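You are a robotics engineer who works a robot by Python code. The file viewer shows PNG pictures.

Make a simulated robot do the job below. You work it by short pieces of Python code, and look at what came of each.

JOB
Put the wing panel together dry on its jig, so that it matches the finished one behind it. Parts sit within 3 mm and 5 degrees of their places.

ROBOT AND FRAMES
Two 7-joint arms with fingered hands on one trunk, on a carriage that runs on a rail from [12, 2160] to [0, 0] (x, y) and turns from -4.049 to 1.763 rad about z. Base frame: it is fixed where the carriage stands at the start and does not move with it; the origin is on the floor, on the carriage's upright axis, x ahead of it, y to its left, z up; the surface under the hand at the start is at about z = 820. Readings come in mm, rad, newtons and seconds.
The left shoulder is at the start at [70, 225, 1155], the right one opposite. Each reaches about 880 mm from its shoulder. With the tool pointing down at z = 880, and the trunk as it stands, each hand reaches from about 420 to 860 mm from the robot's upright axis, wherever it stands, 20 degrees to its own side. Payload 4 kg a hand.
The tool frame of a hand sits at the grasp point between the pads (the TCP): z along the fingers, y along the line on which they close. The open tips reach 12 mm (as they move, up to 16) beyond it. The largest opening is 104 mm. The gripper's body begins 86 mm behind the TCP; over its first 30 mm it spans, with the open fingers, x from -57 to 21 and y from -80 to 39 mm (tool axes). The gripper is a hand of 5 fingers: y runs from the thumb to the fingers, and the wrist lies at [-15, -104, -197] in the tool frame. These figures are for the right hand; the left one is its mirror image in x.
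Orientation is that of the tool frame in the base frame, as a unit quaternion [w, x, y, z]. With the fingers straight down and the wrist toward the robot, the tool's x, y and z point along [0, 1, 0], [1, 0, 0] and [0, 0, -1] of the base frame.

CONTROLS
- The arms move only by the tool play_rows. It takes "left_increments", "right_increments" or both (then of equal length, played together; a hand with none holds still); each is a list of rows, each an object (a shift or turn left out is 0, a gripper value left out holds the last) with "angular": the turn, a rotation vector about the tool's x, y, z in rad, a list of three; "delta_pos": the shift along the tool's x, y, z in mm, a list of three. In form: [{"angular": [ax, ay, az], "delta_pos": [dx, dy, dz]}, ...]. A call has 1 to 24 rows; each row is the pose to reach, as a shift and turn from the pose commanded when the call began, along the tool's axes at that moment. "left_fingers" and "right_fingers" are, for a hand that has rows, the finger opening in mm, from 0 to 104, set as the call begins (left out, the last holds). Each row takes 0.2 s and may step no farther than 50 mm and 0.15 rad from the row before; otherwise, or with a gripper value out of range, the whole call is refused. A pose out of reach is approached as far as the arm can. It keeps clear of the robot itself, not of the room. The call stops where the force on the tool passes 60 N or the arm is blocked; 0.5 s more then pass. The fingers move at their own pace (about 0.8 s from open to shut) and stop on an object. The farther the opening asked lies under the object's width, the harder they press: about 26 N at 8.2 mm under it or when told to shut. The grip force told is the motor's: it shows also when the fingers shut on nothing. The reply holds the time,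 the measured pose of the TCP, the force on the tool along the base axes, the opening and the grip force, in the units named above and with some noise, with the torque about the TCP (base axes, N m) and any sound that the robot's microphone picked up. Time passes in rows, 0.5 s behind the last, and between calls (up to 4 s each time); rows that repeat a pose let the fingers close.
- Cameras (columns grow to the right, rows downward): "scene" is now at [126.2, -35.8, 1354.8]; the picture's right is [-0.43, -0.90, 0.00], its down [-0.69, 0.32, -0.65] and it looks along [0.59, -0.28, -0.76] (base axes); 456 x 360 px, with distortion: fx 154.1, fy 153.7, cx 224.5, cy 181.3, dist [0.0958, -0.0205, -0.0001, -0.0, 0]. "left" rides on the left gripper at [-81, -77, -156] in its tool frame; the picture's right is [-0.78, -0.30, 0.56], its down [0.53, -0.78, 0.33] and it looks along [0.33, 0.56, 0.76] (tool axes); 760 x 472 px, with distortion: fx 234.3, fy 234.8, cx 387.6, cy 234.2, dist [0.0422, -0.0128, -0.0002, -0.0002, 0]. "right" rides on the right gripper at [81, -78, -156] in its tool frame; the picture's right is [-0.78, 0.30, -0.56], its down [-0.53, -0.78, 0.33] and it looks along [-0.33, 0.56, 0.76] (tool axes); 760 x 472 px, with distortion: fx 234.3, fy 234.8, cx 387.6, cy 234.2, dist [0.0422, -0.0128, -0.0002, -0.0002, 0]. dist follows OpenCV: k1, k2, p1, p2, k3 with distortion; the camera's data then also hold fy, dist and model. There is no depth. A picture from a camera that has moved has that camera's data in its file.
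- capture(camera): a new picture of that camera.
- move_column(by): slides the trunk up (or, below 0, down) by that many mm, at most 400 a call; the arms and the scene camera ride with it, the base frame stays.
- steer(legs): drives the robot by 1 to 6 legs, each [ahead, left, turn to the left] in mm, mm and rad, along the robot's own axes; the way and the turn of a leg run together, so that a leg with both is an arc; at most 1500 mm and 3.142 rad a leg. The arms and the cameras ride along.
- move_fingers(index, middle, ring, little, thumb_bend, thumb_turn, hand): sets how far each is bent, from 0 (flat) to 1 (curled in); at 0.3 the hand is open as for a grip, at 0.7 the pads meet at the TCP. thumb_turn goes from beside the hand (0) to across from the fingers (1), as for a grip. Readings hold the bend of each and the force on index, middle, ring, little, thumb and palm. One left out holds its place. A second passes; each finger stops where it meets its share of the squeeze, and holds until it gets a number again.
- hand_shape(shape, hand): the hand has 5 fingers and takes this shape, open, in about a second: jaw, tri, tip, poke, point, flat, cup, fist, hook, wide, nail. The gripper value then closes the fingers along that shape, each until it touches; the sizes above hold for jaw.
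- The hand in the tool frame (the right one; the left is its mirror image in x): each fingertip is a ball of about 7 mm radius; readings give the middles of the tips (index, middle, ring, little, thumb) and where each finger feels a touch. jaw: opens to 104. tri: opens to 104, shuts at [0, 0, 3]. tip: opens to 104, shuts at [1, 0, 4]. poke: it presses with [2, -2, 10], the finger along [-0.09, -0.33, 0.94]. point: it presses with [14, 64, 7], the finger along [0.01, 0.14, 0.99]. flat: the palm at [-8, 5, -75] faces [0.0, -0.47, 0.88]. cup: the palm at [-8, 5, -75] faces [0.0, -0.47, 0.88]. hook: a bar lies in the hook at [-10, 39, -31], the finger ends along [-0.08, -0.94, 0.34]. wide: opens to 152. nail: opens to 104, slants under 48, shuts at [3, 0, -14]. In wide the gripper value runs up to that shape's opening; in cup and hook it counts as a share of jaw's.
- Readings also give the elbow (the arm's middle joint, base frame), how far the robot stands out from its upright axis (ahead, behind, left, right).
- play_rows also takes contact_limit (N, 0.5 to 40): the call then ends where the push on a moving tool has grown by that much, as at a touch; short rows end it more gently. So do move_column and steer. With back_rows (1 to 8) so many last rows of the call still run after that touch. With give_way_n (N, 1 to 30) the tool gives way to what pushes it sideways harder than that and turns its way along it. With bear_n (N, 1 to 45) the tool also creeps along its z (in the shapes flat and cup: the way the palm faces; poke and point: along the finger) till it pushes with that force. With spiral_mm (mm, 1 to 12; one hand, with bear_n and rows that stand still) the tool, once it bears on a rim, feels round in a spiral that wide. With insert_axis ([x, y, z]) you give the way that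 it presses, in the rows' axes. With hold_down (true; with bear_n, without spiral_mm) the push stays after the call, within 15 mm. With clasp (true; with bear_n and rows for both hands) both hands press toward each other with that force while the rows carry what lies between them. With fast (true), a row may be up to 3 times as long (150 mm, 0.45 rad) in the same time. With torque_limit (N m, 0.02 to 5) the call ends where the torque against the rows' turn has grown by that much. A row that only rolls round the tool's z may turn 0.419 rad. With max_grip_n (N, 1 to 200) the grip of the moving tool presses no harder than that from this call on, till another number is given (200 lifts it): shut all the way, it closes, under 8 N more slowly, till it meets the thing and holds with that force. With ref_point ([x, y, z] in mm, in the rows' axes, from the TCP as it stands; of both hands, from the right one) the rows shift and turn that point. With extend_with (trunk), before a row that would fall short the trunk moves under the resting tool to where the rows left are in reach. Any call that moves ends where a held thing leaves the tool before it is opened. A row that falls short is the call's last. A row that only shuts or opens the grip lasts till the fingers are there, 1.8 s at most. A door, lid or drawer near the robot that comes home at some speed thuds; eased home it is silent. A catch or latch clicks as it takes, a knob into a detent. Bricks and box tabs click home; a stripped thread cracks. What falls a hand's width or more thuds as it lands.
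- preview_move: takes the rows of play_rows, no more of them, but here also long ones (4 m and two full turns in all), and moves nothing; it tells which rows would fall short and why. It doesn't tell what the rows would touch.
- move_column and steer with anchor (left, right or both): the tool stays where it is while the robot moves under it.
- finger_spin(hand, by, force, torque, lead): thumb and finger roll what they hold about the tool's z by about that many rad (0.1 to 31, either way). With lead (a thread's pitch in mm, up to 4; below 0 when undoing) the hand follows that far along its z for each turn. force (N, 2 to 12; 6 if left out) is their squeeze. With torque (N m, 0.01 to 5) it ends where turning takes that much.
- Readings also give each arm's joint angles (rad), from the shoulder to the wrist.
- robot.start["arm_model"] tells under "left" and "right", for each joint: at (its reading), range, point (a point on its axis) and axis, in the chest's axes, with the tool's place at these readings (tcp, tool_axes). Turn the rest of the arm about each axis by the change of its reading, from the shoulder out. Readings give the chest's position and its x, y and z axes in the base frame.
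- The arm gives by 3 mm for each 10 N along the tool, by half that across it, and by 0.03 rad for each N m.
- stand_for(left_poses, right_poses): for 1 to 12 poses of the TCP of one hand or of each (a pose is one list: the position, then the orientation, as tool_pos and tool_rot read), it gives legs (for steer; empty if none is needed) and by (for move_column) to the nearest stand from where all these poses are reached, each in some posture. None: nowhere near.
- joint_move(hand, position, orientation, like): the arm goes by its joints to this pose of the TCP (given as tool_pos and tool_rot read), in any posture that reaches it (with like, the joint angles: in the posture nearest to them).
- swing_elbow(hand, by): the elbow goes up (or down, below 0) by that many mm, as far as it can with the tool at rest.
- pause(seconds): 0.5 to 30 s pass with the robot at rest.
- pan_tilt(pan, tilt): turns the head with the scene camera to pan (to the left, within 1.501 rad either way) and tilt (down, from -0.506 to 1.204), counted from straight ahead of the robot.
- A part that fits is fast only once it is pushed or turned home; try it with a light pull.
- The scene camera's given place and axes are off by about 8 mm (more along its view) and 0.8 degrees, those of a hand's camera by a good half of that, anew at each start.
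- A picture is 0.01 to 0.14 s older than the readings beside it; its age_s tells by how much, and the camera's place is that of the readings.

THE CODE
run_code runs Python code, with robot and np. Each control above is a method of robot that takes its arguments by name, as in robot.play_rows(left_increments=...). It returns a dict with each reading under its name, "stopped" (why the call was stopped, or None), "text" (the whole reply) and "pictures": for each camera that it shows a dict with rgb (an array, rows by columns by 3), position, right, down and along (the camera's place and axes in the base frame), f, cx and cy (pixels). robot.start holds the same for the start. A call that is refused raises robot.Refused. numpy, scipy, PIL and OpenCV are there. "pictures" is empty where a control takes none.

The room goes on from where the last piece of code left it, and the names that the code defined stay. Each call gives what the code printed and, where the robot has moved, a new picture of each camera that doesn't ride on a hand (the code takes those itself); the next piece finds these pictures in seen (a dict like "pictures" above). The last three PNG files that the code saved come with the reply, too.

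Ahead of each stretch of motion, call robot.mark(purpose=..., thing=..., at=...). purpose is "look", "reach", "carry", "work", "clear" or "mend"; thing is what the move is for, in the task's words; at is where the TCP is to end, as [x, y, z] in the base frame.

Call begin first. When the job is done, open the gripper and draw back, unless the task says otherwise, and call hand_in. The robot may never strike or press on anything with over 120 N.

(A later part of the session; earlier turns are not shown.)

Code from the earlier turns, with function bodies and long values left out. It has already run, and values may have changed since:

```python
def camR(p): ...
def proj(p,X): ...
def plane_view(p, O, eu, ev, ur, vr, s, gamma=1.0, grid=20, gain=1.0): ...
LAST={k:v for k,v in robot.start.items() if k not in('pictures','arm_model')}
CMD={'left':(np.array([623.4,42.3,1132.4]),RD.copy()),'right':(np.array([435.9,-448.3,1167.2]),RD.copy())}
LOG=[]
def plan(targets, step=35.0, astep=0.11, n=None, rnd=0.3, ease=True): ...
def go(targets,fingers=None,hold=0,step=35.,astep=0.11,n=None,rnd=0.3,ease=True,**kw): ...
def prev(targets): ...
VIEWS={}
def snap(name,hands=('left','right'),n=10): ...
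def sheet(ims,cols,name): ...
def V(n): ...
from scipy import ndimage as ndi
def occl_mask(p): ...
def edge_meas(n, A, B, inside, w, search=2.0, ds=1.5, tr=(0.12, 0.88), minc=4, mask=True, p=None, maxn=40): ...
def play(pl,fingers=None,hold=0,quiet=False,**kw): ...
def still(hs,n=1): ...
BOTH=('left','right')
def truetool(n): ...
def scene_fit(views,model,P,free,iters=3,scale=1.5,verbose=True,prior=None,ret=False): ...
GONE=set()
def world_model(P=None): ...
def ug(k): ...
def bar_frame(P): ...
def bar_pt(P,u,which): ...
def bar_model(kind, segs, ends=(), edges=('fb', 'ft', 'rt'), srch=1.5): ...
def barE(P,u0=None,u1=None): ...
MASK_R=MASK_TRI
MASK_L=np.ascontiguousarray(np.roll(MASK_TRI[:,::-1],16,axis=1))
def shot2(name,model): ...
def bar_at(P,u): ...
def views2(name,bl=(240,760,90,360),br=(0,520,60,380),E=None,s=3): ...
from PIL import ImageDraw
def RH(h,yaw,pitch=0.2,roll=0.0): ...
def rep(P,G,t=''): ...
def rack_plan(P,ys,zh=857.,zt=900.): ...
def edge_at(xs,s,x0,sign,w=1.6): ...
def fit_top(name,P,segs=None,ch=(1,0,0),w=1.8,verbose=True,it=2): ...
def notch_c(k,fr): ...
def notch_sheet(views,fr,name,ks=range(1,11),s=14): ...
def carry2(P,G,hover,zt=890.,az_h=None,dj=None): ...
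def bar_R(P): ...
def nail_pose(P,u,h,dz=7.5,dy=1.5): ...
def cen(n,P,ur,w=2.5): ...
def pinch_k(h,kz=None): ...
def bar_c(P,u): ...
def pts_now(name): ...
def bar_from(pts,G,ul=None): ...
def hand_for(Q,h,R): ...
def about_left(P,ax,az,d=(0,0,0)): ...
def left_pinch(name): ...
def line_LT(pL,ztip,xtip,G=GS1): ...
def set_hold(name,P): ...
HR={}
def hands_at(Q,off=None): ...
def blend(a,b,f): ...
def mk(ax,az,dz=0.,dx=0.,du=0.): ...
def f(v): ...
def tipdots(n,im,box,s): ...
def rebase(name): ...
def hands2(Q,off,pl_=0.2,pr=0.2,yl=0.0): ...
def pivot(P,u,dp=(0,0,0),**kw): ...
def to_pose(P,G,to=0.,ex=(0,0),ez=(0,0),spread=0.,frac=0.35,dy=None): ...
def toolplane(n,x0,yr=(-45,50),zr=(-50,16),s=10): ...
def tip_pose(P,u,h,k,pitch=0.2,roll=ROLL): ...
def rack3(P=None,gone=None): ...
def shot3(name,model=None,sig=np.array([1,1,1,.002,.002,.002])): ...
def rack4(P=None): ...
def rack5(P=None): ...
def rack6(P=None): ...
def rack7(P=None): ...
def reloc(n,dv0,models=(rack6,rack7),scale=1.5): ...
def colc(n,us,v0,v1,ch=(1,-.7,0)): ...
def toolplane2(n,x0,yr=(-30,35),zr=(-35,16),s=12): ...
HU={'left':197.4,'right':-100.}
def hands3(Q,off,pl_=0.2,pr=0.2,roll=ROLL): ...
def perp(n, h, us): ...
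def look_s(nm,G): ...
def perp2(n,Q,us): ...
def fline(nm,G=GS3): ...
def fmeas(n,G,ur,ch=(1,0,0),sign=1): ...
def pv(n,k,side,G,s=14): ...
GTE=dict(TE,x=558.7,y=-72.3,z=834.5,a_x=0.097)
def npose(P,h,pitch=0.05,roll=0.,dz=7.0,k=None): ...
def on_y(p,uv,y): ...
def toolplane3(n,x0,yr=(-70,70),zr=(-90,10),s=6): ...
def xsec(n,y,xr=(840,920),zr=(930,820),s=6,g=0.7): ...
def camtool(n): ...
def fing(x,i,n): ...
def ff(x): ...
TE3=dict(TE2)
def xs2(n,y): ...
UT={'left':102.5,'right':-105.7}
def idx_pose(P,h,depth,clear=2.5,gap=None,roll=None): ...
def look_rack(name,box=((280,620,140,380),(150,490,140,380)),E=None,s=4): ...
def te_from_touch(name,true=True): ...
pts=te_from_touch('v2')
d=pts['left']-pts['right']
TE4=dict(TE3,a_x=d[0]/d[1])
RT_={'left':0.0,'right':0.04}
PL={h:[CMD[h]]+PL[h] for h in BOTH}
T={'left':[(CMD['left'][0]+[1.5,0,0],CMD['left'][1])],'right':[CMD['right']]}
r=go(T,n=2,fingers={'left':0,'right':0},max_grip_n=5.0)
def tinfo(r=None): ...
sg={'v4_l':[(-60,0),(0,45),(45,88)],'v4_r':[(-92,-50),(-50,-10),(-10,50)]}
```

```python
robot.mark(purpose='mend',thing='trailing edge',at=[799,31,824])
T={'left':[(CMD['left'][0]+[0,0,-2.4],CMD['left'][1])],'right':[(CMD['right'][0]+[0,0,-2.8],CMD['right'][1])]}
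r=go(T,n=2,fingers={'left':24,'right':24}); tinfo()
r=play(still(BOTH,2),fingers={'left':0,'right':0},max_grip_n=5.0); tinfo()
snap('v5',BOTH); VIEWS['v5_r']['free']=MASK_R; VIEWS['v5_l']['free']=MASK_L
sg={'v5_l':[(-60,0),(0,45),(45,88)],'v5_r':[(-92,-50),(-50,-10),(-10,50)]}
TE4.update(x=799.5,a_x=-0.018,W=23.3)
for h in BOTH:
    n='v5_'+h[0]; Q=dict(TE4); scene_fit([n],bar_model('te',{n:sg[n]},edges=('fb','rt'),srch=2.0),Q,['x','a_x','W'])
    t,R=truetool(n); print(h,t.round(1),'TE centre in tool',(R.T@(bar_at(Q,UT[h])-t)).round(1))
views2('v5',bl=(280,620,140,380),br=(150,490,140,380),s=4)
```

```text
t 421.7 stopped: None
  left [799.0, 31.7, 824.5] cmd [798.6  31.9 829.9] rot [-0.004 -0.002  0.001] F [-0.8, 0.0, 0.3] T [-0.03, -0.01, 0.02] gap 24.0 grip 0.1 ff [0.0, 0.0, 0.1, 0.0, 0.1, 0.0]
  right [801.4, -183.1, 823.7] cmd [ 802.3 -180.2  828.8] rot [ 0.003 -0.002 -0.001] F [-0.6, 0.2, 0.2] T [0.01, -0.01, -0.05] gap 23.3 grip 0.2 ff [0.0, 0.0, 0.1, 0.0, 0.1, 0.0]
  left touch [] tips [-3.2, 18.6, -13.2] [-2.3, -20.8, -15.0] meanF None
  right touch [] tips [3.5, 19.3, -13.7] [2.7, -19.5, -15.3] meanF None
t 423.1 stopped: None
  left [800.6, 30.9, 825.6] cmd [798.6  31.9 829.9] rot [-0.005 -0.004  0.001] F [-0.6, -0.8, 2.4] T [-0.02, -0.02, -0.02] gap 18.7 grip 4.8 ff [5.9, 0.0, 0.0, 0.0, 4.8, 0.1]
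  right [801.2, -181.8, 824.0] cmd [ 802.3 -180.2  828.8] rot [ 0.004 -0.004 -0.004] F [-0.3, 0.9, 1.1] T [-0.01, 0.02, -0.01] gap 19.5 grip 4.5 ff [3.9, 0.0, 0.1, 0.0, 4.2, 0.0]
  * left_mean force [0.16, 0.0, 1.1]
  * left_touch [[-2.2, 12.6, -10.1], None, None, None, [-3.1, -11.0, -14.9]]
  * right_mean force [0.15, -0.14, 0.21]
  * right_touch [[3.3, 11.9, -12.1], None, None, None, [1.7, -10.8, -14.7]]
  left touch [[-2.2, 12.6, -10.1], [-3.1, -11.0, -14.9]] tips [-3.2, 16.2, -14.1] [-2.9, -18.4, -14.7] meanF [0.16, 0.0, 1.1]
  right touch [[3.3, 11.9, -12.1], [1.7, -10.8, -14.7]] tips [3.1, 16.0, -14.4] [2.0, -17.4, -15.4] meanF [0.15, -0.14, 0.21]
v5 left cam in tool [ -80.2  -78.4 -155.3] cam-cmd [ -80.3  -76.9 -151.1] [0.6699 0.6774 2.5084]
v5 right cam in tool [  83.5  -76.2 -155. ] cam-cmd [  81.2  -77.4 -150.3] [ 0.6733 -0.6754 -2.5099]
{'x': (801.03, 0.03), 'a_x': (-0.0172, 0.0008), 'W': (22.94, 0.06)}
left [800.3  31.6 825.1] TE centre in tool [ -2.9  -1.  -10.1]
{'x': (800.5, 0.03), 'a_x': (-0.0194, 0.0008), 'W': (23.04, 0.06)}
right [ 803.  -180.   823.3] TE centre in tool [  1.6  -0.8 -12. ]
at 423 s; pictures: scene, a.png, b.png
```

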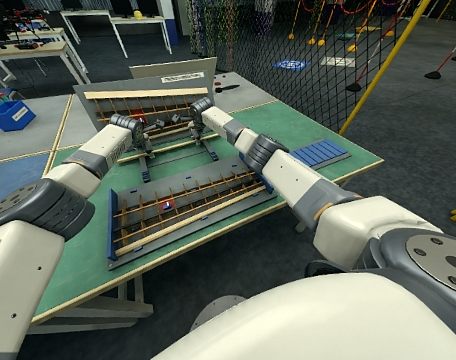

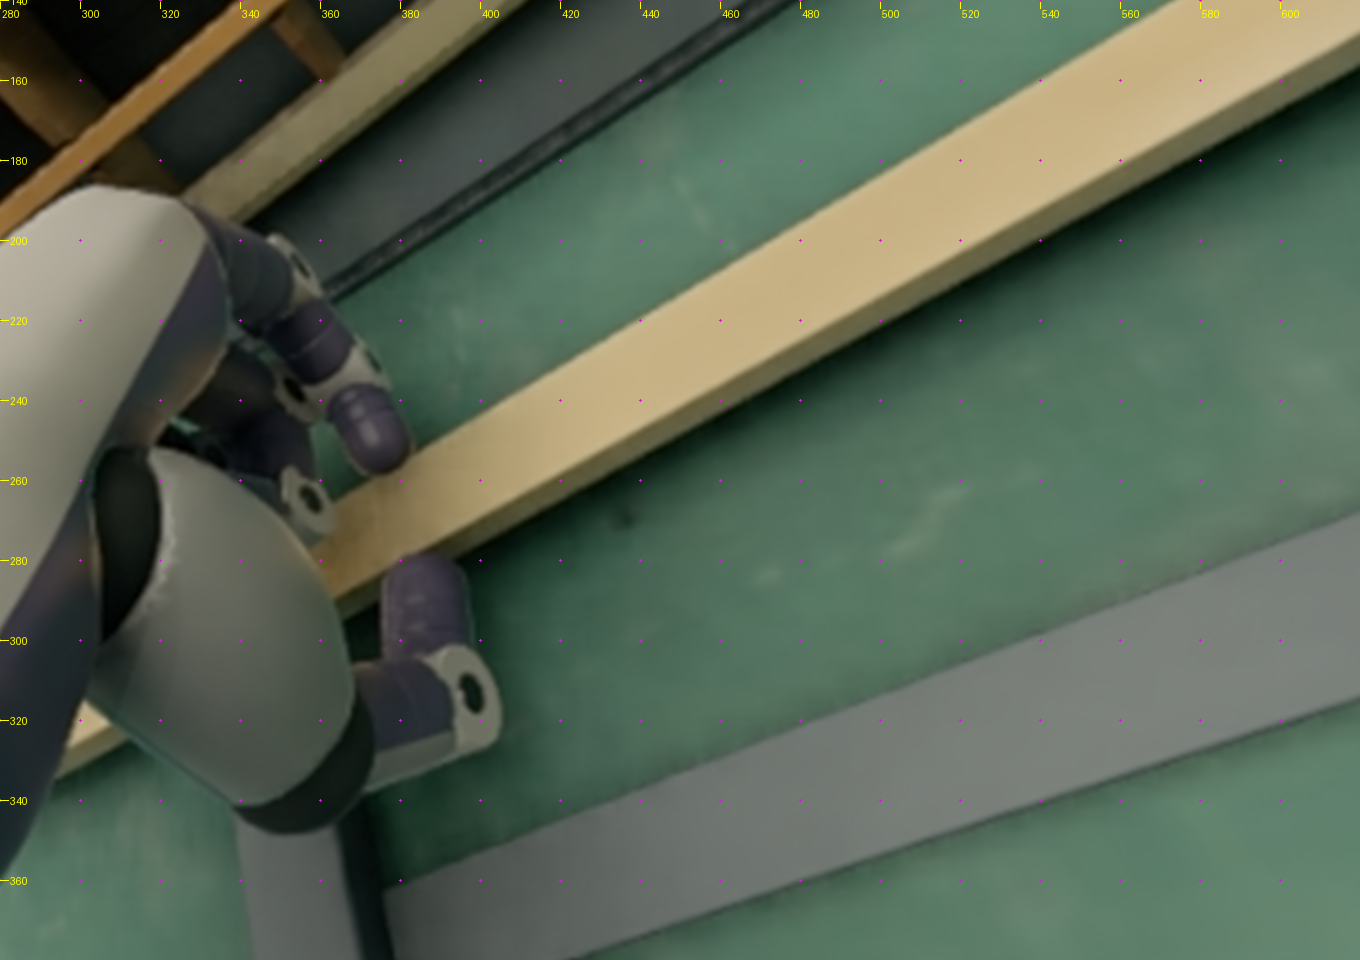

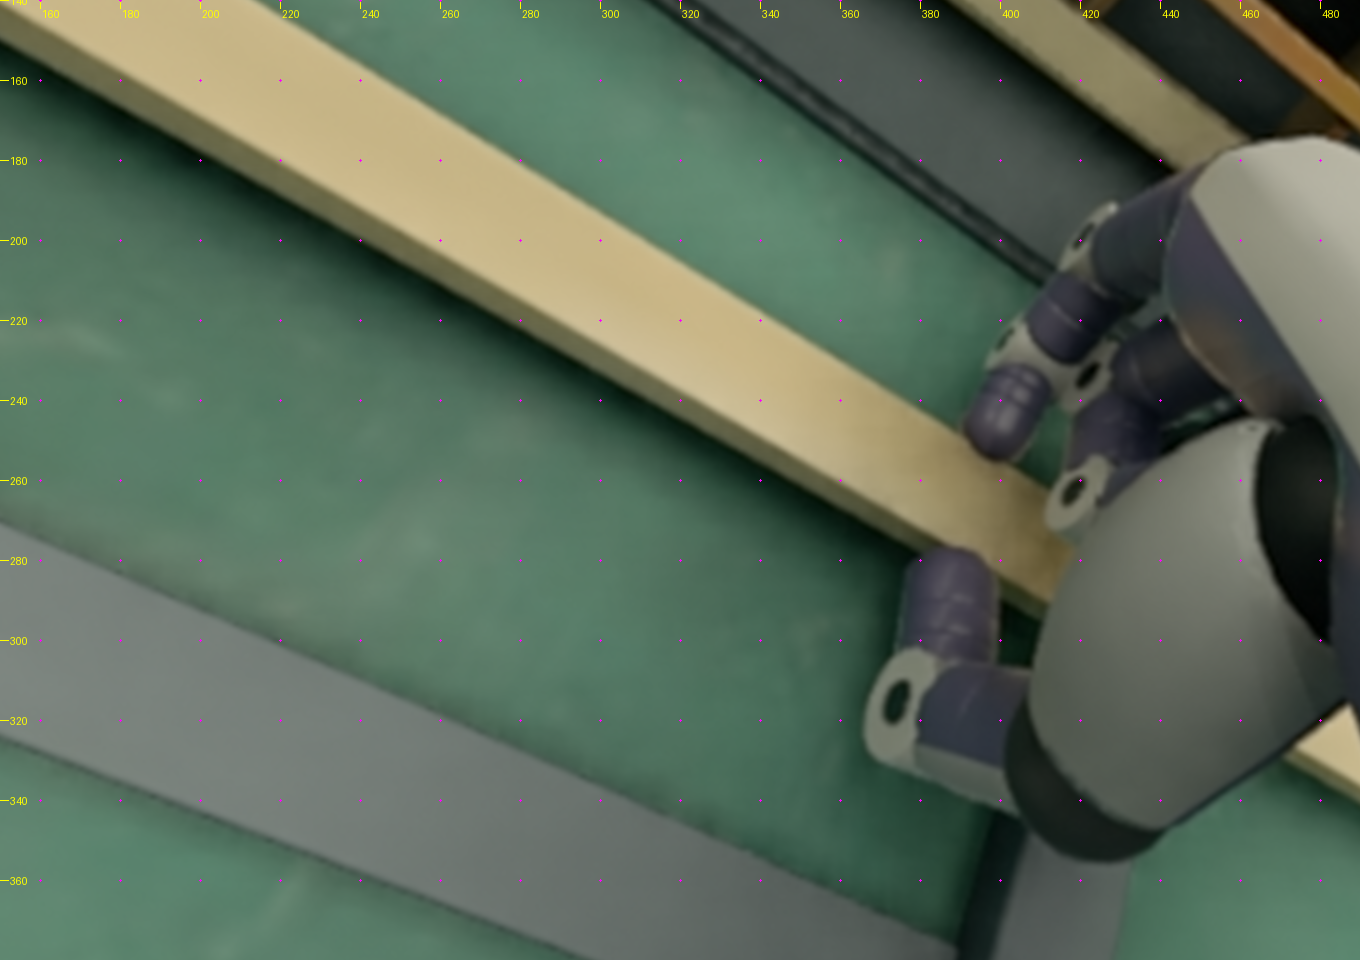

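```python
def endview(n,sg,z=840.,xr=(835,785),s=9):
    yr=(195,55) if sg>0 else (-200,-340)
    im=plane_view(V(n),[0,0,z],[0,1,0],[1,0,0],yr,xr,s,gamma=0.7,grid=5); ImageDraw.Draw(im).text((40,im.height-14),n,fill=(255,255,255)); return im
sheet([endview(n,1,837.8) for n in ('y8_l','y0_l','w0_l','h1_l')],1,'a.png')
cand=[n for n in VIEWS if n.endswith('_r') and n[0] in 'yzxq' and 'dv' in VIEWS[n]]
vis=[]
for n in cand:
    p=V(n); uv=proj(p,np.array([[800,-322,842.],[820,-322,838.]])); m=occl_mask(VIEWS[n])
    if all(0<=u<760 and 0<=v<472 and m[int(v),int(u)]>0 for u,v in uv): vis.append((n,p['position'].round(0)))
print(vis)
```

```text
[('q8_r', array([ 336., -101., 1020.])), ('q9_r', array([ 334., -116., 1014.])), ('q10_r', array([ 325., -109.,  998.])), ('q11_r', array([ 325., -110.,  998.])), ('q12_r', array([ 337., -114., 1004.])), ('q13_r', array([ 337., -114.,  999.])), ('q14_r', array([ 336., -113.,  999.])), ('z0_r', array([ 336., -113.,  999.])), ('z1_r', array([ 338., -114., 1025.])), ('z9_r', array([ 360., -128., 1046.])), ('za_r', array([ 363., -127., 1030.])), ('zb_r', array([ 360., -128., 1023.])), ('zc_r', array([ 362., -129., 1021.])), ('zd_r', array([ 362., -129., 1021.])), ('ze_r', array([ 362., -129., 1048.])), ('x0_r', array([ 388., -127., 1027.])), ('x1_r', array([ 387., -129., 1008.])), ('x2_r', array([ 387., -129., 1008.])), ('x3_r', array([ 386., -130., 1006.])), ('x4_r', array([ 384., -129., 1005.])), ('x5_r', array([ 383., -129., 1003.])), ('x6_r', array([ 381., -129., 1003.])), ('x7_r', array([ 382., -129., 1036.])), ('x8_r', array([ 382., -129., 1037.]))]
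at 423 s; pictures: a.png
```

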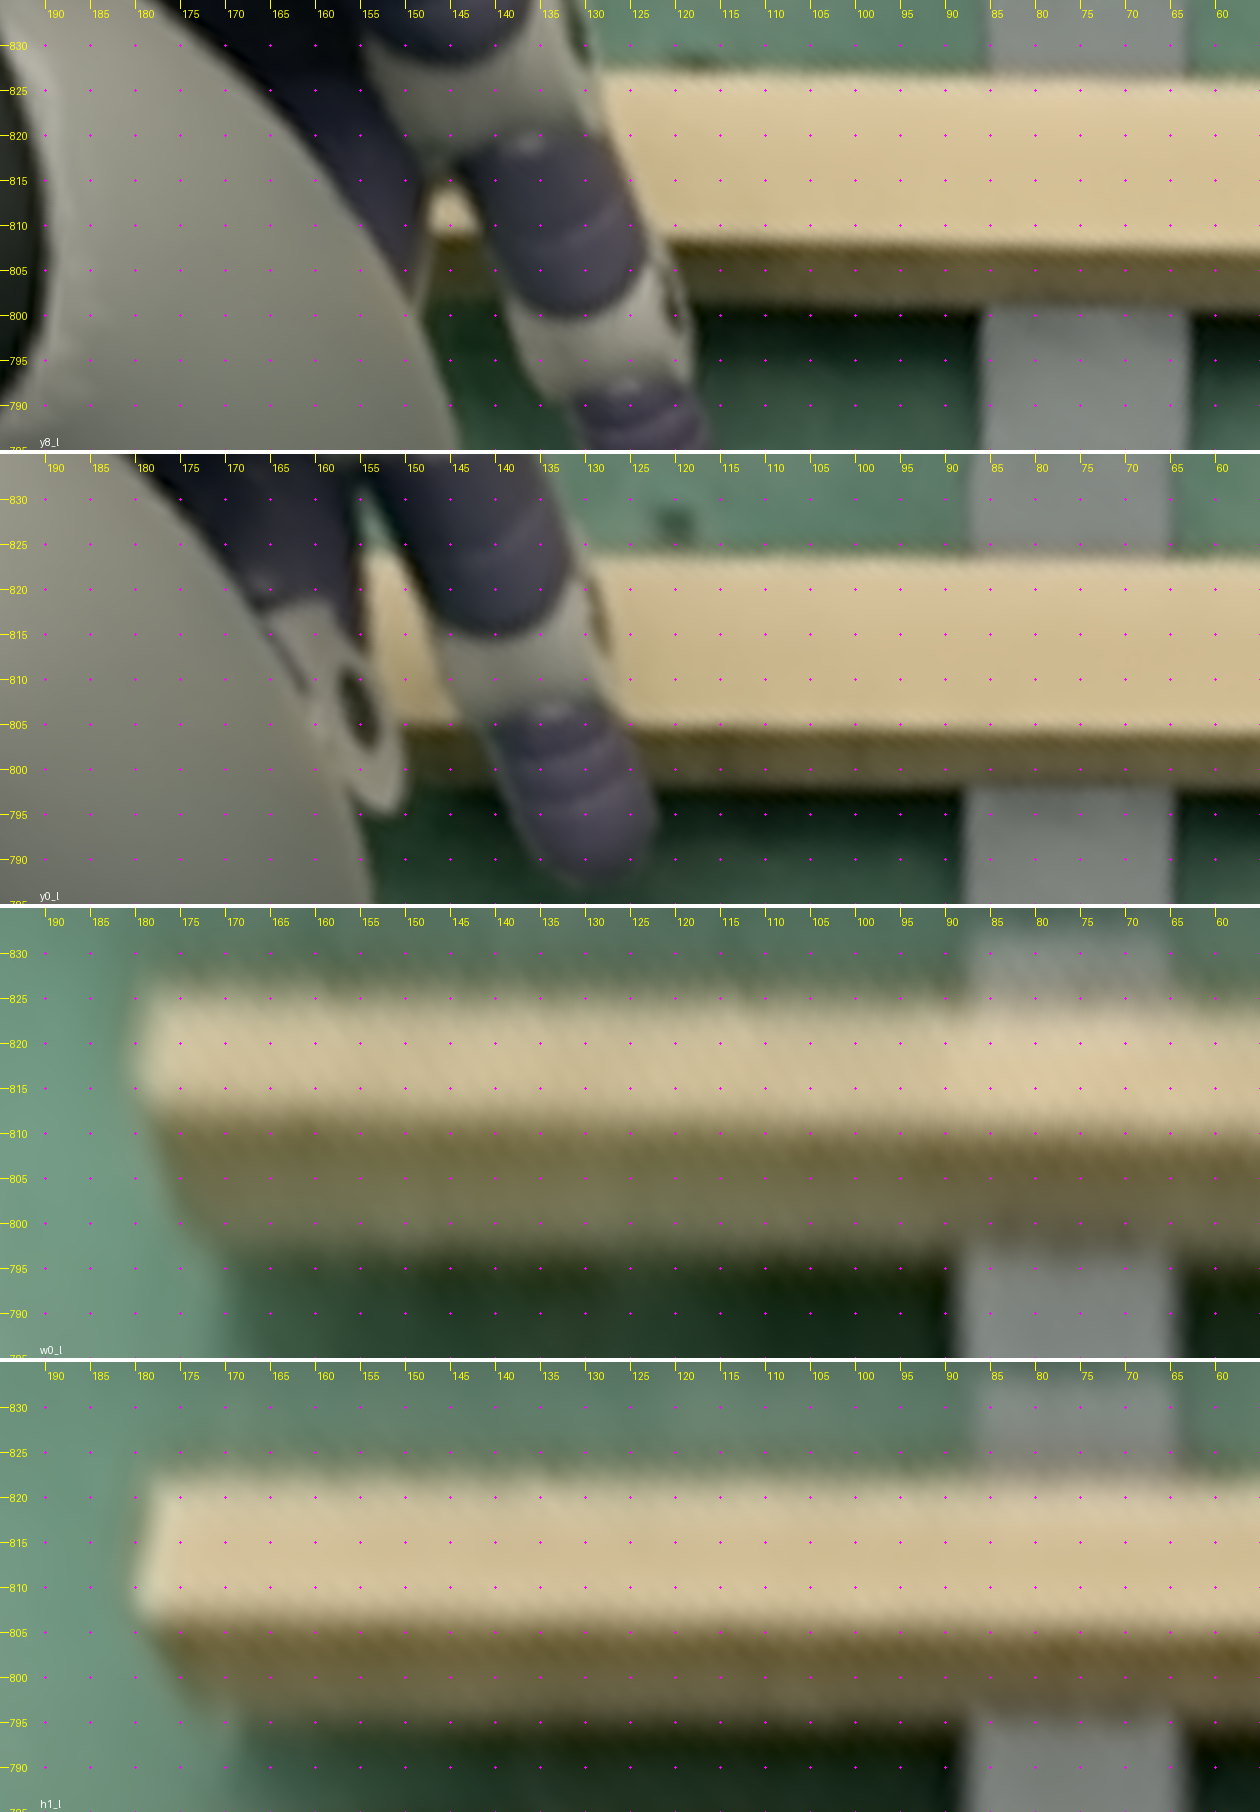

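```python
def yprof(n,X0,ex_,ys,w):
    p=V(n); acc=0
    for X in X0:
        P=np.array([[X[0]+ex_*(y-X[1]),y,X[2]] for y in ys]); uv=proj(p,P)
        lin=(p['rgb']/255.)**2.2@np.array(w,float)
        acc=acc+ndi.map_coordinates(lin,[uv[:,1],uv[:,0]],order=3,mode='nearest')
    return acc/len(X0)
def cross(ys,f):
    a,b=f[:8].mean(),f[-8:].mean(); g=(f-a)/(b-a); i=np.argmax(g>0.5); return ys[i-1]+(0.5-g[i-1])/(g[i]-g[i-1])*(ys[i]-ys[i-1])
def bar_c_y(n,yc,xs=(770,780,790)):
    out=[]
    for sg in(1,-1):
        ys=yc+sg*np.arange(6,15.5,0.1); f=yprof(n,[(x,yc,835.33) for x in xs],0,ys,(1,0,0.5)); out.append(cross(ys,f))
    return np.array(out)
TE3r=dict(TE3)
for n in ('w0_l','x8_l','x7_l','x3_l','x0_l'):
    ys=np.arange(168,186,0.1); pts=[bar_pt(TE3r,248,'ft')*(1-f)+bar_pt(TE3r,248,'rt')*f for f in (0.35,0.5,0.65)]
    e=cross(ys,yprof(n,pts,0.015,ys,(1,0,0))); b=bar_c_y(n,76.); print(n,'end %.2f'%e,b.round(2),'overhang %.2f'%(e-b.mean()))
for n in ('x8_r','x7_r','x3_r','x0_r','ze_r','z9_r'):
    ys=np.arange(-313,-331,-0.1); pts=[bar_pt(TE3r,-248,'ft')*(1-f)+bar_pt(TE3r,-248,'rt')*f for f in (0.35,0.5,0.65)]
    e=cross(ys,yprof(n,pts,0.015,ys,(1,0,0))); b=bar_c_y(n,-222.); print(n,'end %.2f'%e,b.round(2),'overhang %.2f'%(b.mean()-e))
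for s in 'lr':
    n='v5_'+s; VIEWS[n]['dv']=np.zeros(6); t,R=truetool(n); 
    for z in (825.5,826.5,827.5):
        VIEWS[n]['dv']=np.r_[camR(VIEWS[n])@np.array([0,0,z-t[2]]),0,0,0]
        b=bar_c_y(n,76. if s=='l' else -222.,xs=(750,760,770)); print(n,z,'tool',truetool(n)[0].round(2),'bar',b.round(2),'tool-bar %.2f'%(truetool(n)[0][1]-b.mean()))
    VIEWS[n]['dv']=np.zeros(6)
```

```text
w0_l end 176.33 [87.77 65.49] overhang 99.70
x8_l end 176.34 [87.79 65.72] overhang 99.58
x7_l end 175.43 [87.82 65.71] overhang 98.67
x3_l end 176.59 [87.88 65.7 ] overhang 99.79
x0_l end 175.72 [87.68 65.32] overhang 99.22
x8_r end -319.86 [-210.88 -233.34] overhang 97.75
x7_r end -320.21 [-210.92 -233.22] overhang 98.14
x3_r end -318.38 [-210.02 -232.13] overhang 97.30
x0_r end -320.22 [-210.67 -233.18] overhang 98.29
ze_r end -321.10 [-210.86 -232.91] overhang 99.21
z9_r end -321.13 [-210.55 -233.59] overhang 99.06
v5_l 825.5 tool [800.31  31.57 825.5 ] bar [75.37 63.7 ] tool-bar -37.97
v5_l 826.5 tool [800.31  31.57 826.5 ] bar [112.51  64.36] tool-bar -56.87
v5_l 827.5 tool [800.31  31.57 827.5 ] bar [82.89 65.01] tool-bar -42.39
v5_r 825.5 tool [ 802.97 -179.97  825.5 ] bar [-212.47 -228.5 ] tool-bar 40.52
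v5_r 826.5 tool [ 802.97 -179.97  826.5 ] bar [-212.75 -228.6 ] tool-bar 40.71
v5_r 827.5 tool [ 802.97 -179.97  827.5 ] bar [-212.72 -228.74] tool-bar 40.76
at 423 s; pictures: none, as the robot has not moved
```

```python
ims=[]
for s in 'lr':
    n='v5_'+s; VIEWS[n]['dv']=np.zeros(6); t,R=truetool(n)
    for z in (825.5,826.5,827.5):
        VIEWS[n]['dv']=np.r_[camR(VIEWS[n])@np.array([0,0,z-t[2]]),0,0,0]
        for xs in ((690,697,704),(735,740,745)):
            b=bar_c_y(n,76. if s=='l' else -222.,xs=xs); print(n,z,xs,'bar',b.round(2),'w %.1f'%(b[0]-b[1]),'tool-bar %.2f'%(truetool(n)[0][1]-b.mean()))
    VIEWS[n]['dv']=np.r_[camR(VIEWS[n])@np.array([0,0,826.5-t[2]]),0,0,0]
    ims.append(plane_view(V(n),[0,0,835.33],[0,1,0],[1,0,0],((100,10) if s=='l' else (-160,-250)),(830,670),9,gamma=0.7,grid=5))
sheet(ims,2,'a.png')
```

```text
v5_l 825.5 (690, 697, 704) bar [85.64 63.53] w 22.1 tool-bar -43.02
v5_l 825.5 (735, 740, 745) bar [85.34 63.72] w 21.6 tool-bar -42.96
v5_l 826.5 (690, 697, 704) bar [86.5  64.21] w 22.3 tool-bar -43.79
v5_l 826.5 (735, 740, 745) bar [86.25 64.4 ] w 21.9 tool-bar -43.76
v5_l 827.5 (690, 697, 704) bar [87.36 64.88] w 22.5 tool-bar -44.55
v5_l 827.5 (735, 740, 745) bar [87.11 65.08] w 22.0 tool-bar -44.53
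v5_r 825.5 (690, 697, 704) bar [-210.66 -234.02] w 23.4 tool-bar 42.38
v5_r 825.5 (735, 740, 745) bar [-210.59 -232.81] w 22.2 tool-bar 41.74
v5_r 826.5 (690, 697, 704) bar [-211.34 -234.4 ] w 23.1 tool-bar 42.90
v5_r 826.5 (735, 740, 745) bar [-211.22 -233.67] w 22.5 tool-bar 42.48
v5_r 827.5 (690, 697, 704) bar [-212.   -234.75] w 22.7 tool-bar 43.41
v5_r 827.5 (735, 740, 745) bar [-211.84 -234.5 ] w 22.7 tool-bar 43.20
at 423 s; pictures: a.png
```

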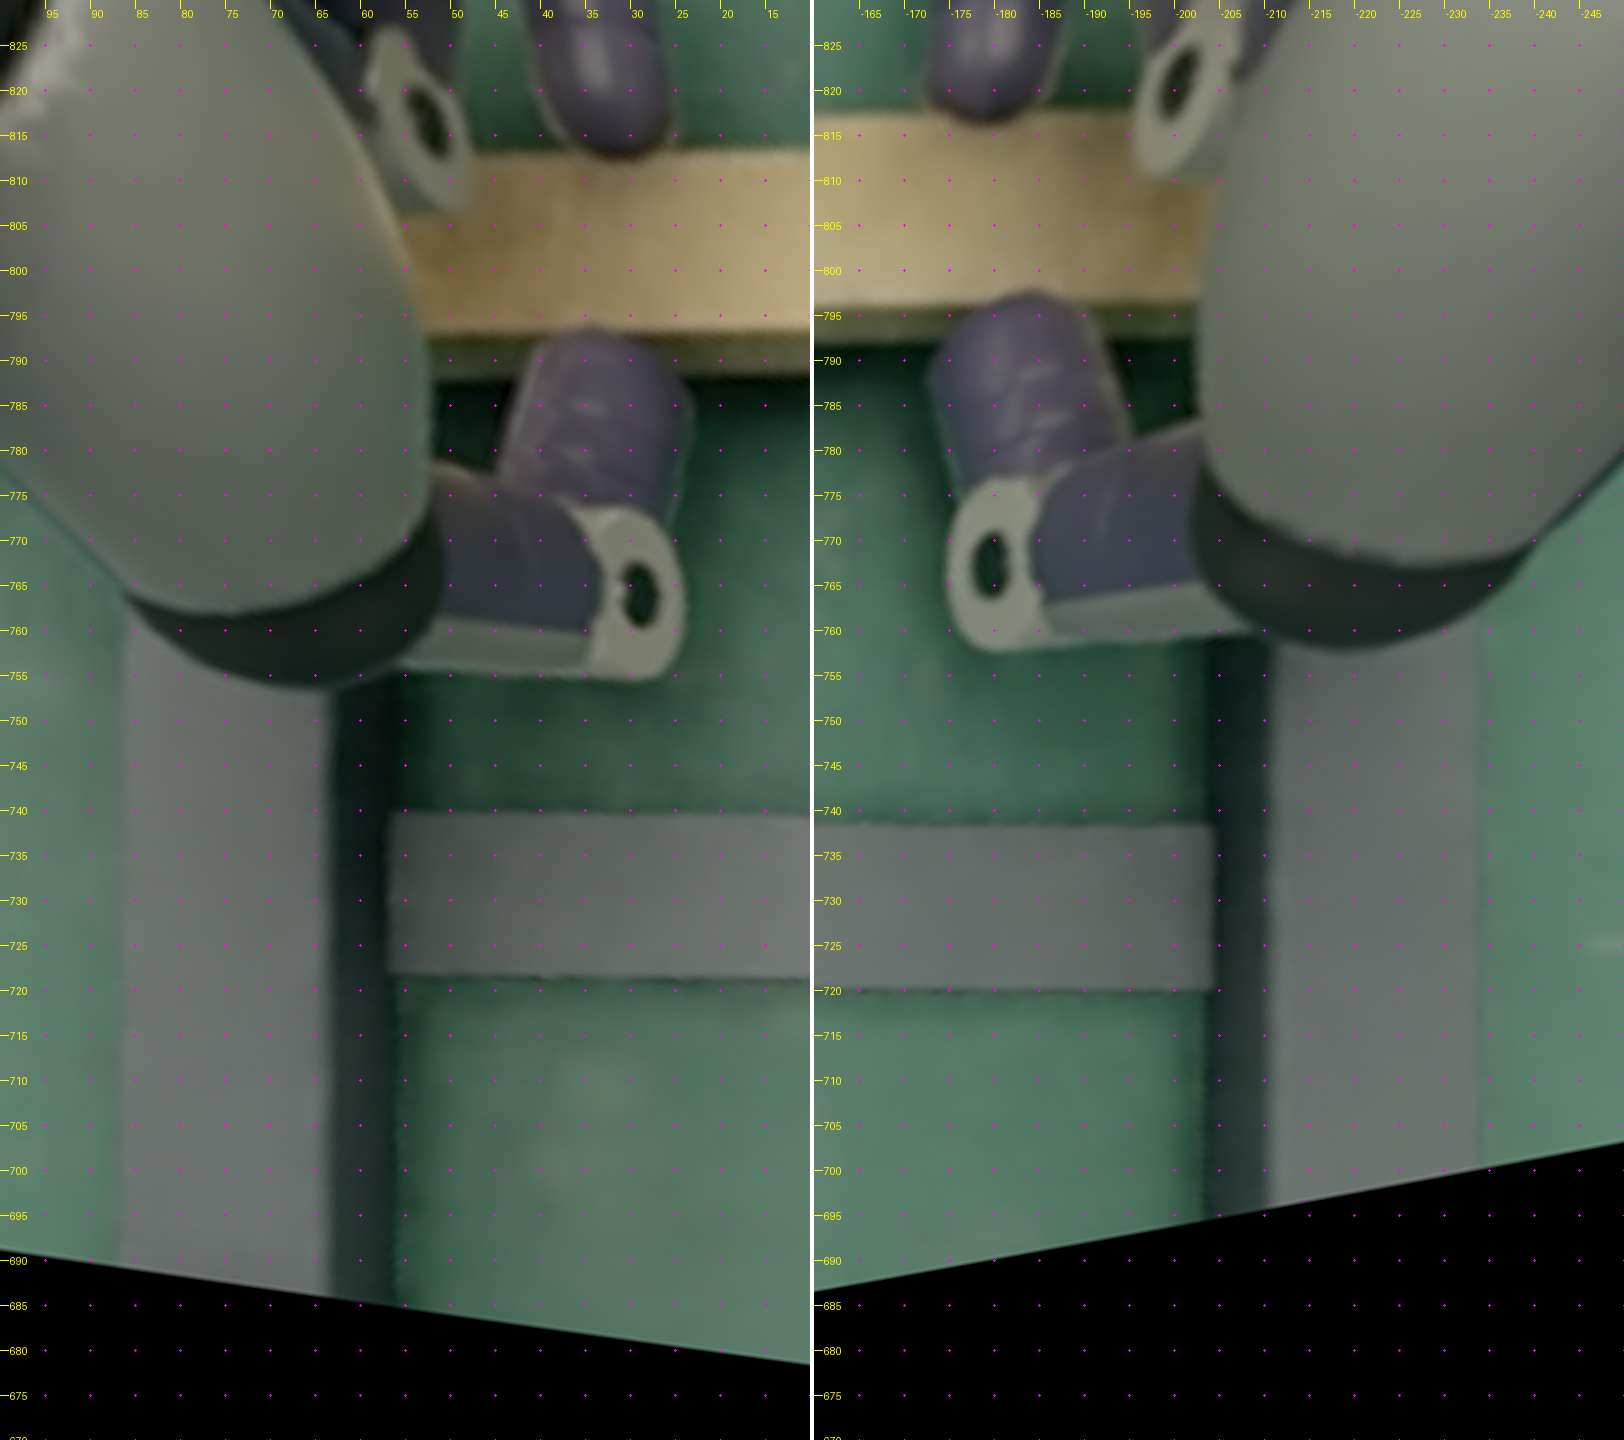

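```python
for s,y,z in (('l',33.15,826.6),('r',-179.15,826.2)):
    n='v5_'+s; VIEWS[n]['dv']=np.zeros(6); t,R=truetool(n); VIEWS[n]['dv']=np.r_[camR(VIEWS[n])@np.array([0,y-t[1],z-t[2]]),0,0,0]
TE5=dict(TE4,y=-72.2,x=801.3,W=23.4); HT={}; ctr={}
for h in BOTH:
    n='v5_'+h[0]; Q=dict(TE5); scene_fit([n],bar_model('te',{n:sg[n]},edges=('fb','rt'),srch=2.0),Q,['x','a_x','W'])
    t,R=truetool(n); tc=LAST[h+'_touch']; k=(np.array(tc[0])+np.array(tc[4]))/2; HU[h]=float((t+R@k-bar_at(Q,0))@bar_frame(Q)[2])
    ctr[h]=bar_at(Q,HU[h]); HT[h]=R.T@(ctr[h]-t); print(h,t.round(2),'u %.1f'%HU[h],HT[h].round(2),k.round(2))
d=ctr['left']-ctr['right']; TE5['a_x']=d[0]/d[1]; TE5['x']=ctr['left'][0]-TE5['a_x']*(ctr['left'][1]-TE5['y']); print(TE5['x'],TE5['a_x'])
rebase('v5')
for h in BOTH: HR[h]=bar_R(TE5).T@CMD[h][1]
def te_hands(Q,off=None):
    out={}
    for h in BOTH:
        R=bar_R(Q)@HR[h]; out[h]=(bar_at(Q,HU[h])-R@HT[h]-(off[h] if off else 0),R)
    return out
print({h:(te_hands(TE5)[h][0]-CMD[h][0]).round(2) for h in BOTH})
GTE['W']=23.5
W_=[dict(TE5,z=853.5,x=TE5['x']-2),dict(TE5,x=660.,y=-68.7,z=854.,a_x=0.080,a_roll=0.04),dict(TE5,x=599.,y=-68.9,z=852.,a_x=0.097,a_roll=0.05)]
def te_path(Ws,n,w=None,off=None,ease=True):
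    T={h:[te_hands(Q,off)[h] for Q in Ws] for h in BOTH}; return plan(T,n=n,ease=ease,rnd=0.45)
PL=te_path(W_,19)
for i in range(19): print(PL['left'][i][0].round(1),PL['right'][i][0].round(1),np.linalg.norm(PL['left'][i][0]-PL['right'][i][0]).round(2))
print(np.linalg.norm(CMD['left'][0]-CMD['right'][0])); prev(PL)
```

```text
{'x': (801.82, 0.03), 'a_x': (-0.0172, 0.0008), 'W': (23.17, 0.07)}
left [800.31  33.15 826.6 ] u 103.4 [-2.44 -0.27 -8.61] [ -2.65   0.8  -12.5 ]
{'x': (801.99, 0.03), 'a_x': (-0.0193, 0.0008), 'W': (23.54, 0.06)}
right [ 802.97 -179.15  826.2 ] u -105.1 [ 2.28  0.75 -9.06] [  2.5    0.55 -13.4 ]
802.0118746720777 -0.019103750785236483
{'left': array([ 0., -0.,  0.]), 'right': array([ 0., -0.,  0.])}
[800.1  33.1 828.6] [ 802.7 -179.2  828.2] 212.32
[799.4  33.1 834.6] [ 802.1 -179.2  834.2] 212.32
[796.9  33.2 842.6] [ 799.2 -179.1  842.2] 212.3
[786.4  33.4 844.8] [ 787.2 -178.8  844.4] 212.23
[773.3  33.8 844.9] [ 771.9 -178.4  844.5] 212.15
[760.1  34.1 844.9] [ 756.6 -178.   844.5] 212.1
[747.   34.4 845. ] [ 741.4 -177.6  844.6] 212.07
[733.9  34.7 845. ] [ 726.1 -177.2  844.6] 212.05
[720.7  35.  845.1] [ 710.8 -176.8  844.7] 212.06
[707.6  35.4 845.1] [ 695.6 -176.4  844.8] 212.09
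[694.4  35.7 845.2] [ 680.3 -176.   844.8] 212.15
[681.1  36.  845.2] [ 665.  -175.6  844.8] 212.21
[667.5  36.1 845. ] [ 649.7 -175.4  844.7] 212.26
[653.6  36.2 844.7] [ 634.5 -175.2  844.4] 212.3
[639.3  36.2 844.3] [ 619.2 -175.2  843.9] 212.31
[626.1  36.1 843.8] [ 605.2 -175.2  843.5] 212.31
[616.6  36.  843.5] [ 595.2 -175.2  843.2] 212.31
[610.9  36.  843.3] [ 589.2 -175.2  843. ] 212.31
[609.   36.  843.3] [ 587.1 -175.2  842.9] 212.31
212.31700938843937
every row is in reach
left fingertips at the last pose, as now bent (base frame): [[625.0, 30.0, 856.0], [608.0, 45.0, 897.0], [607.0, 62.0, 903.0], [608.0, 74.0, 909.0], [591.0, 33.0, 859.0]]
right fingertips at the last pose, as now bent (base frame): [[605.0, -178.0, 855.0], [587.0, -189.0, 897.0], [583.0, -206.0, 903.0], [582.0, -218.0, 909.0], [571.0, -176.0, 859.0]]
at 423 s; pictures: scene
```

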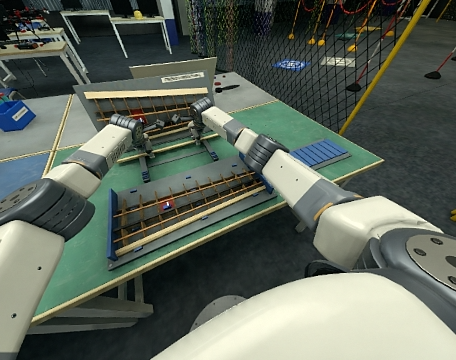

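```python
robot.mark(purpose='carry',thing='trailing edge',at=[569,32,829])
r=play(PL); tinfo(); GONE.add('te')
shot2('v6',world_model)
views2('v6',bl=(200,760,100,440),br=(0,580,100,440),s=3,E=barE(W_[-1]))
print(LAST['left_joint angles'],LAST['right_joint angles'],LAST['chest position'])
```

```text
t 427.3 stopped: None
  left [608.0, 34.5, 841.3] cmd [609.   36.  843.3] rot [0.003 0.004 0.007] F [-0.8, -1.8, 0.7] T [0.0, 0.01, -0.02] gap 17.5 grip 5.0 ff [9.8, 0.1, 0.0, 0.1, 4.2, 0.1]
  right [587.7, -179.3, 843.8] cmd [ 587.1 -175.2  842.9] rot [0.006 0.003 0.001] F [0.3, 2.2, -0.7] T [-0.03, -0.02, 0.05] gap 17.8 grip 5.6 ff [8.4, 0.0, 0.0, 0.1, 4.1, 0.0]
  * left_touch [[-0.1, 11.6, -8.5], None, None, None, [-2.0, -10.9, -14.1]]
  * right_touch [[-0.1, 11.8, -10.0], None, None, None, [2.7, -10.7, -14.1]]
  left touch [[-0.1, 11.6, -8.5], [-2.0, -10.9, -14.1]] tips [-2.6, 16.8, -13.0] [-2.1, -17.2, -15.0] meanF None
  right touch [[-0.1, 11.8, -10.0], [2.7, -10.7, -14.1]] tips [3.3, 15.7, -12.8] [2.8, -17.2, -15.4] meanF None
v6 left cam in tool [ -80.   -77.  -158.2] cam-cmd [ -82.4  -76.7 -156.2] [0.6783 0.6636 2.5093]
v6 right cam in tool [  81.5  -76.9 -155.2] cam-cmd [  76.6  -75.6 -157.1] [ 0.6663 -0.671  -2.5085]
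v6_l dv [ 2.5  1.6 -1.1] [-1.7  4.2  1.2] tool [607.18  34.51 843.17] -cmd [-1.87 -1.47 -0.09] [ 0.0069 -0.0012  0.0045] edges 21 med 0.18
v6_r dv [-2.4  1.3 -1.3] [-0.9 -1.8  1.2] tool [ 587.04 -177.86  842.99] -cmd [-0.1  -2.66  0.06] [ 0.0022 -0.001   0.0022] edges 22 med 0.23
[1.37, 0.456, -1.443, 1.66, 0.874, -1.319, 1.166] [1.005, 0.709, -0.953, 1.843, -2.381, 1.541, -2.143] [0.6, 0.9, 1090.7]
at 427 s; pictures: scene, a.png, b.png
```

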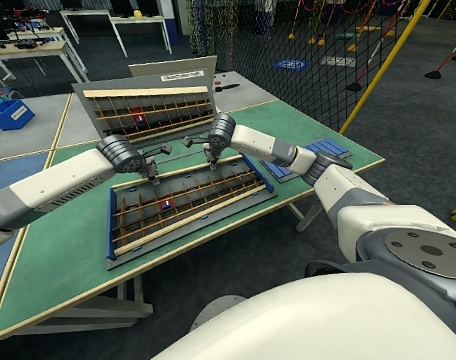

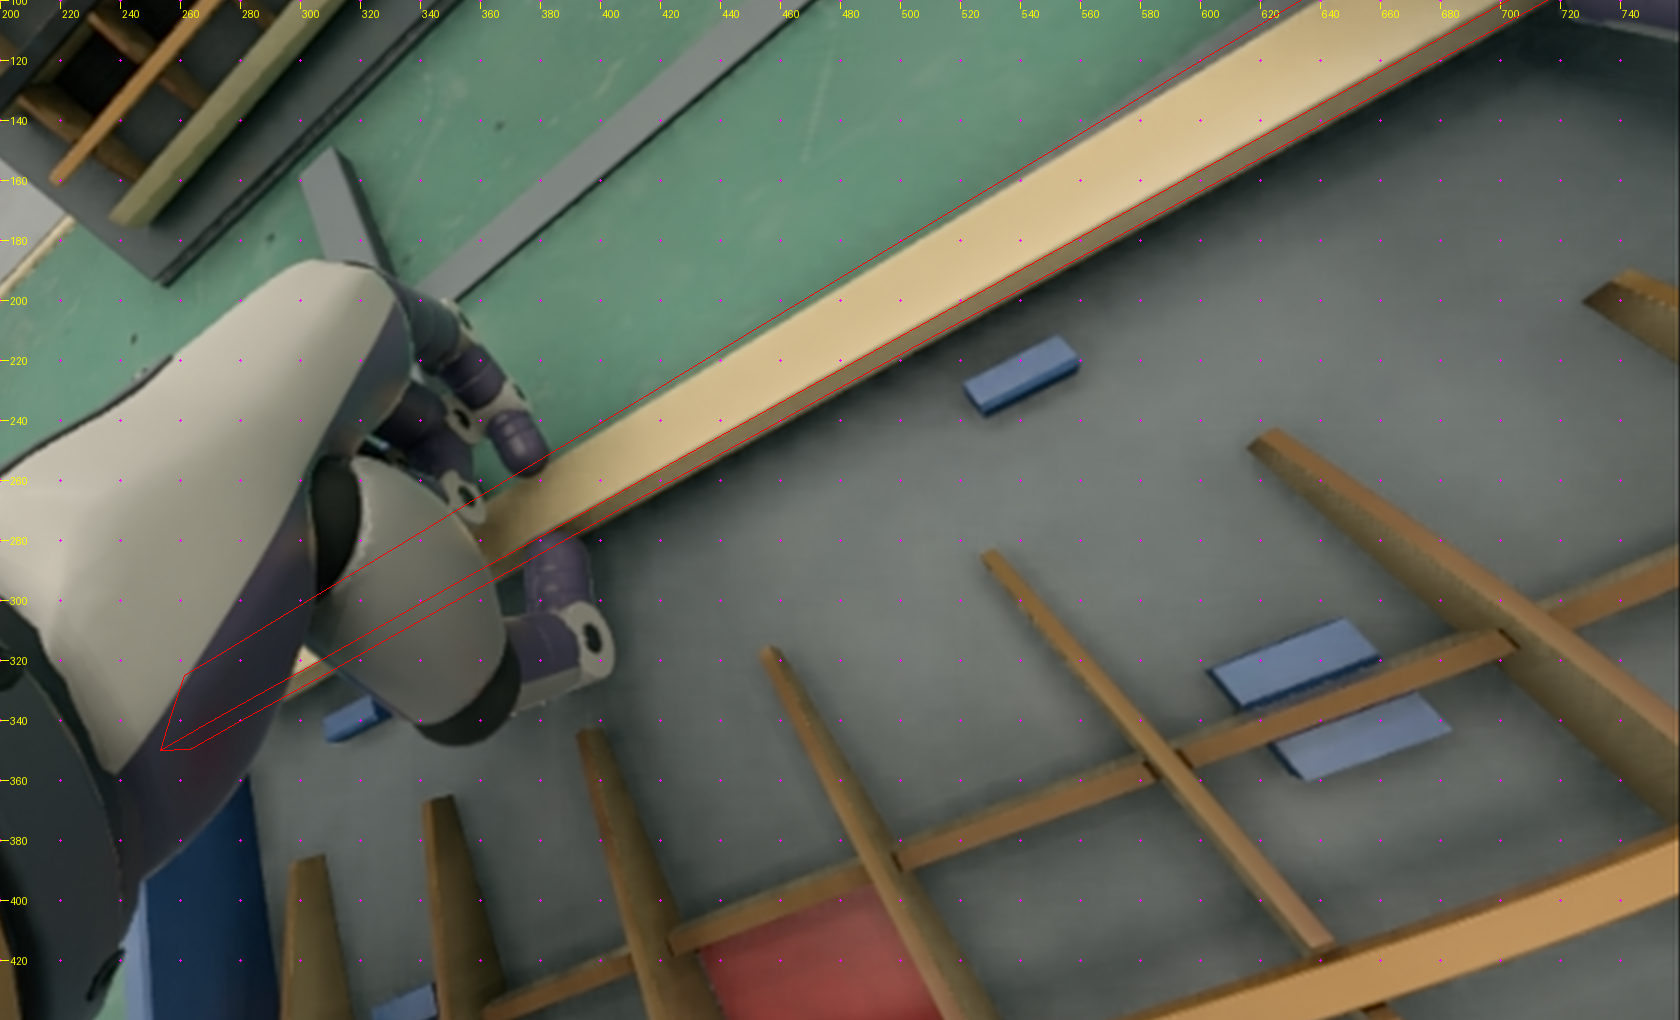

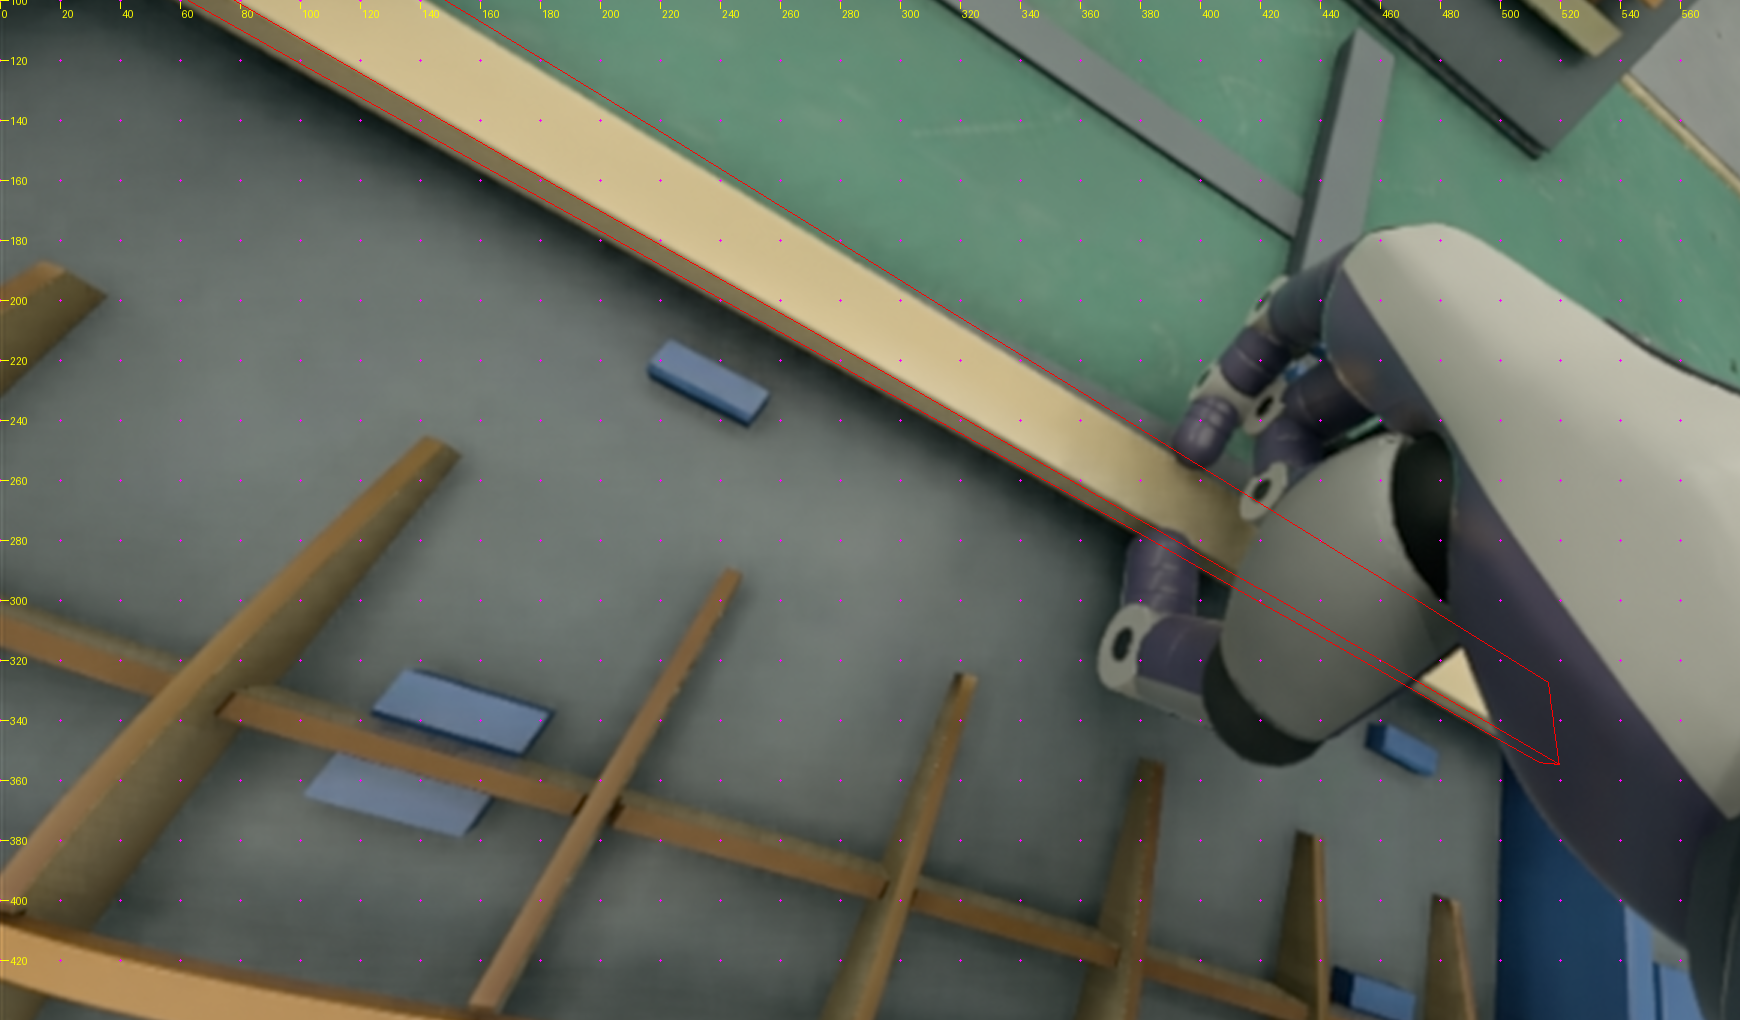

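```python
eX=bar_frame(GTE)[1]; eY=bar_frame(GTE)[2]
def slotview(n,z,ur,s=6,xr=(30,-30)):
    im=plane_view(V(n),[GTE['x'],GTE['y'],z],eY,eX,ur,xr,s,gamma=0.6,grid=10); ImageDraw.Draw(im).text((40,im.height-14),f'{n} z={z}',fill=(255,255,255)); return im
sheet([slotview('v6_l',843.0,(260,-40)),slotview('v6_r',842.0,(40,-260)),slotview('w0_l',843.0,(260,-40)),slotview('w0_r',842.0,(40,-260))],1,'a.png')
for n in ('v6_l','v6_r'):
    E=world_model(); out={}
    for k,e in E.items():
        m=edge_meas(n,e[0],e[1],e[2],e[3],e[4])
        if m: out[k]=(len(m['off']),round(float(np.median(m['off'])),2))
    print(n,out)
```

```text
v6_l {'Ra_r_o': (15, 0.18), 'Ra_r_p': (6, 0.1), 'Ra_r_m': (6, -0.55), 'Rb_r_o': (14, 0.2), 'Rb_r_p': (5, 0.15), 'Rb_r_m': (6, 0.74), 'Ra_m_o': (34, 0.12), 'Ra_m_m': (10, 0.16), 'Rb_m_o': (31, 0.31), 'Rb_m_p': (9, 0.29), 'Rb_m_m': (9, 0.07), 'TE_r_o': (12, 0.09), 'TE_r_p': (4, 0.05), 'TE_r_m': (2, 1.34), 'TE_m_o': (23, -0.19), 'TE_m_p': (5, 0.52), 'TE_m_m': (5, 0.36), 'back': (60, -0.04), 'wl_bot': (34, 0.09), 'wl_ch': (35, 0.13), 'wl_out': (33, -0.04), 'wl_otop': (7, -0.48)}
v6_r {'Ra_m_o': (36, 0.3), 'Ra_m_p': (11, 0.32), 'Ra_m_m': (7, 0.84), 'Rb_m_o': (33, 0.7), 'Rb_m_p': (10, 0.28), 'Rb_m_m': (9, 0.34), 'Ra_t_o': (14, 0.43), 'Ra_t_p': (4, 0.38), 'Ra_t_m': (6, 0.08), 'Rb_t_o': (13, 0.4), 'Rb_t_p': (6, 0.29), 'Rb_t_m': (5, 0.36), 'TE_m_o': (25, -0.28), 'TE_m_p': (6, 0.12), 'TE_m_m': (5, 0.57), 'TE_t_o': (12, 0.09), 'TE_t_p': (4, 0.29), 'TE_t_m': (4, 0.08), 'back': (43, 0.02), 'wr_bot': (65, 0.03), 'wr_ch': (31, 0.11), 'wr_out': (29, 0.06), 'wr_otop': (26, 0.07)}
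at 427 s; pictures: a.png
```

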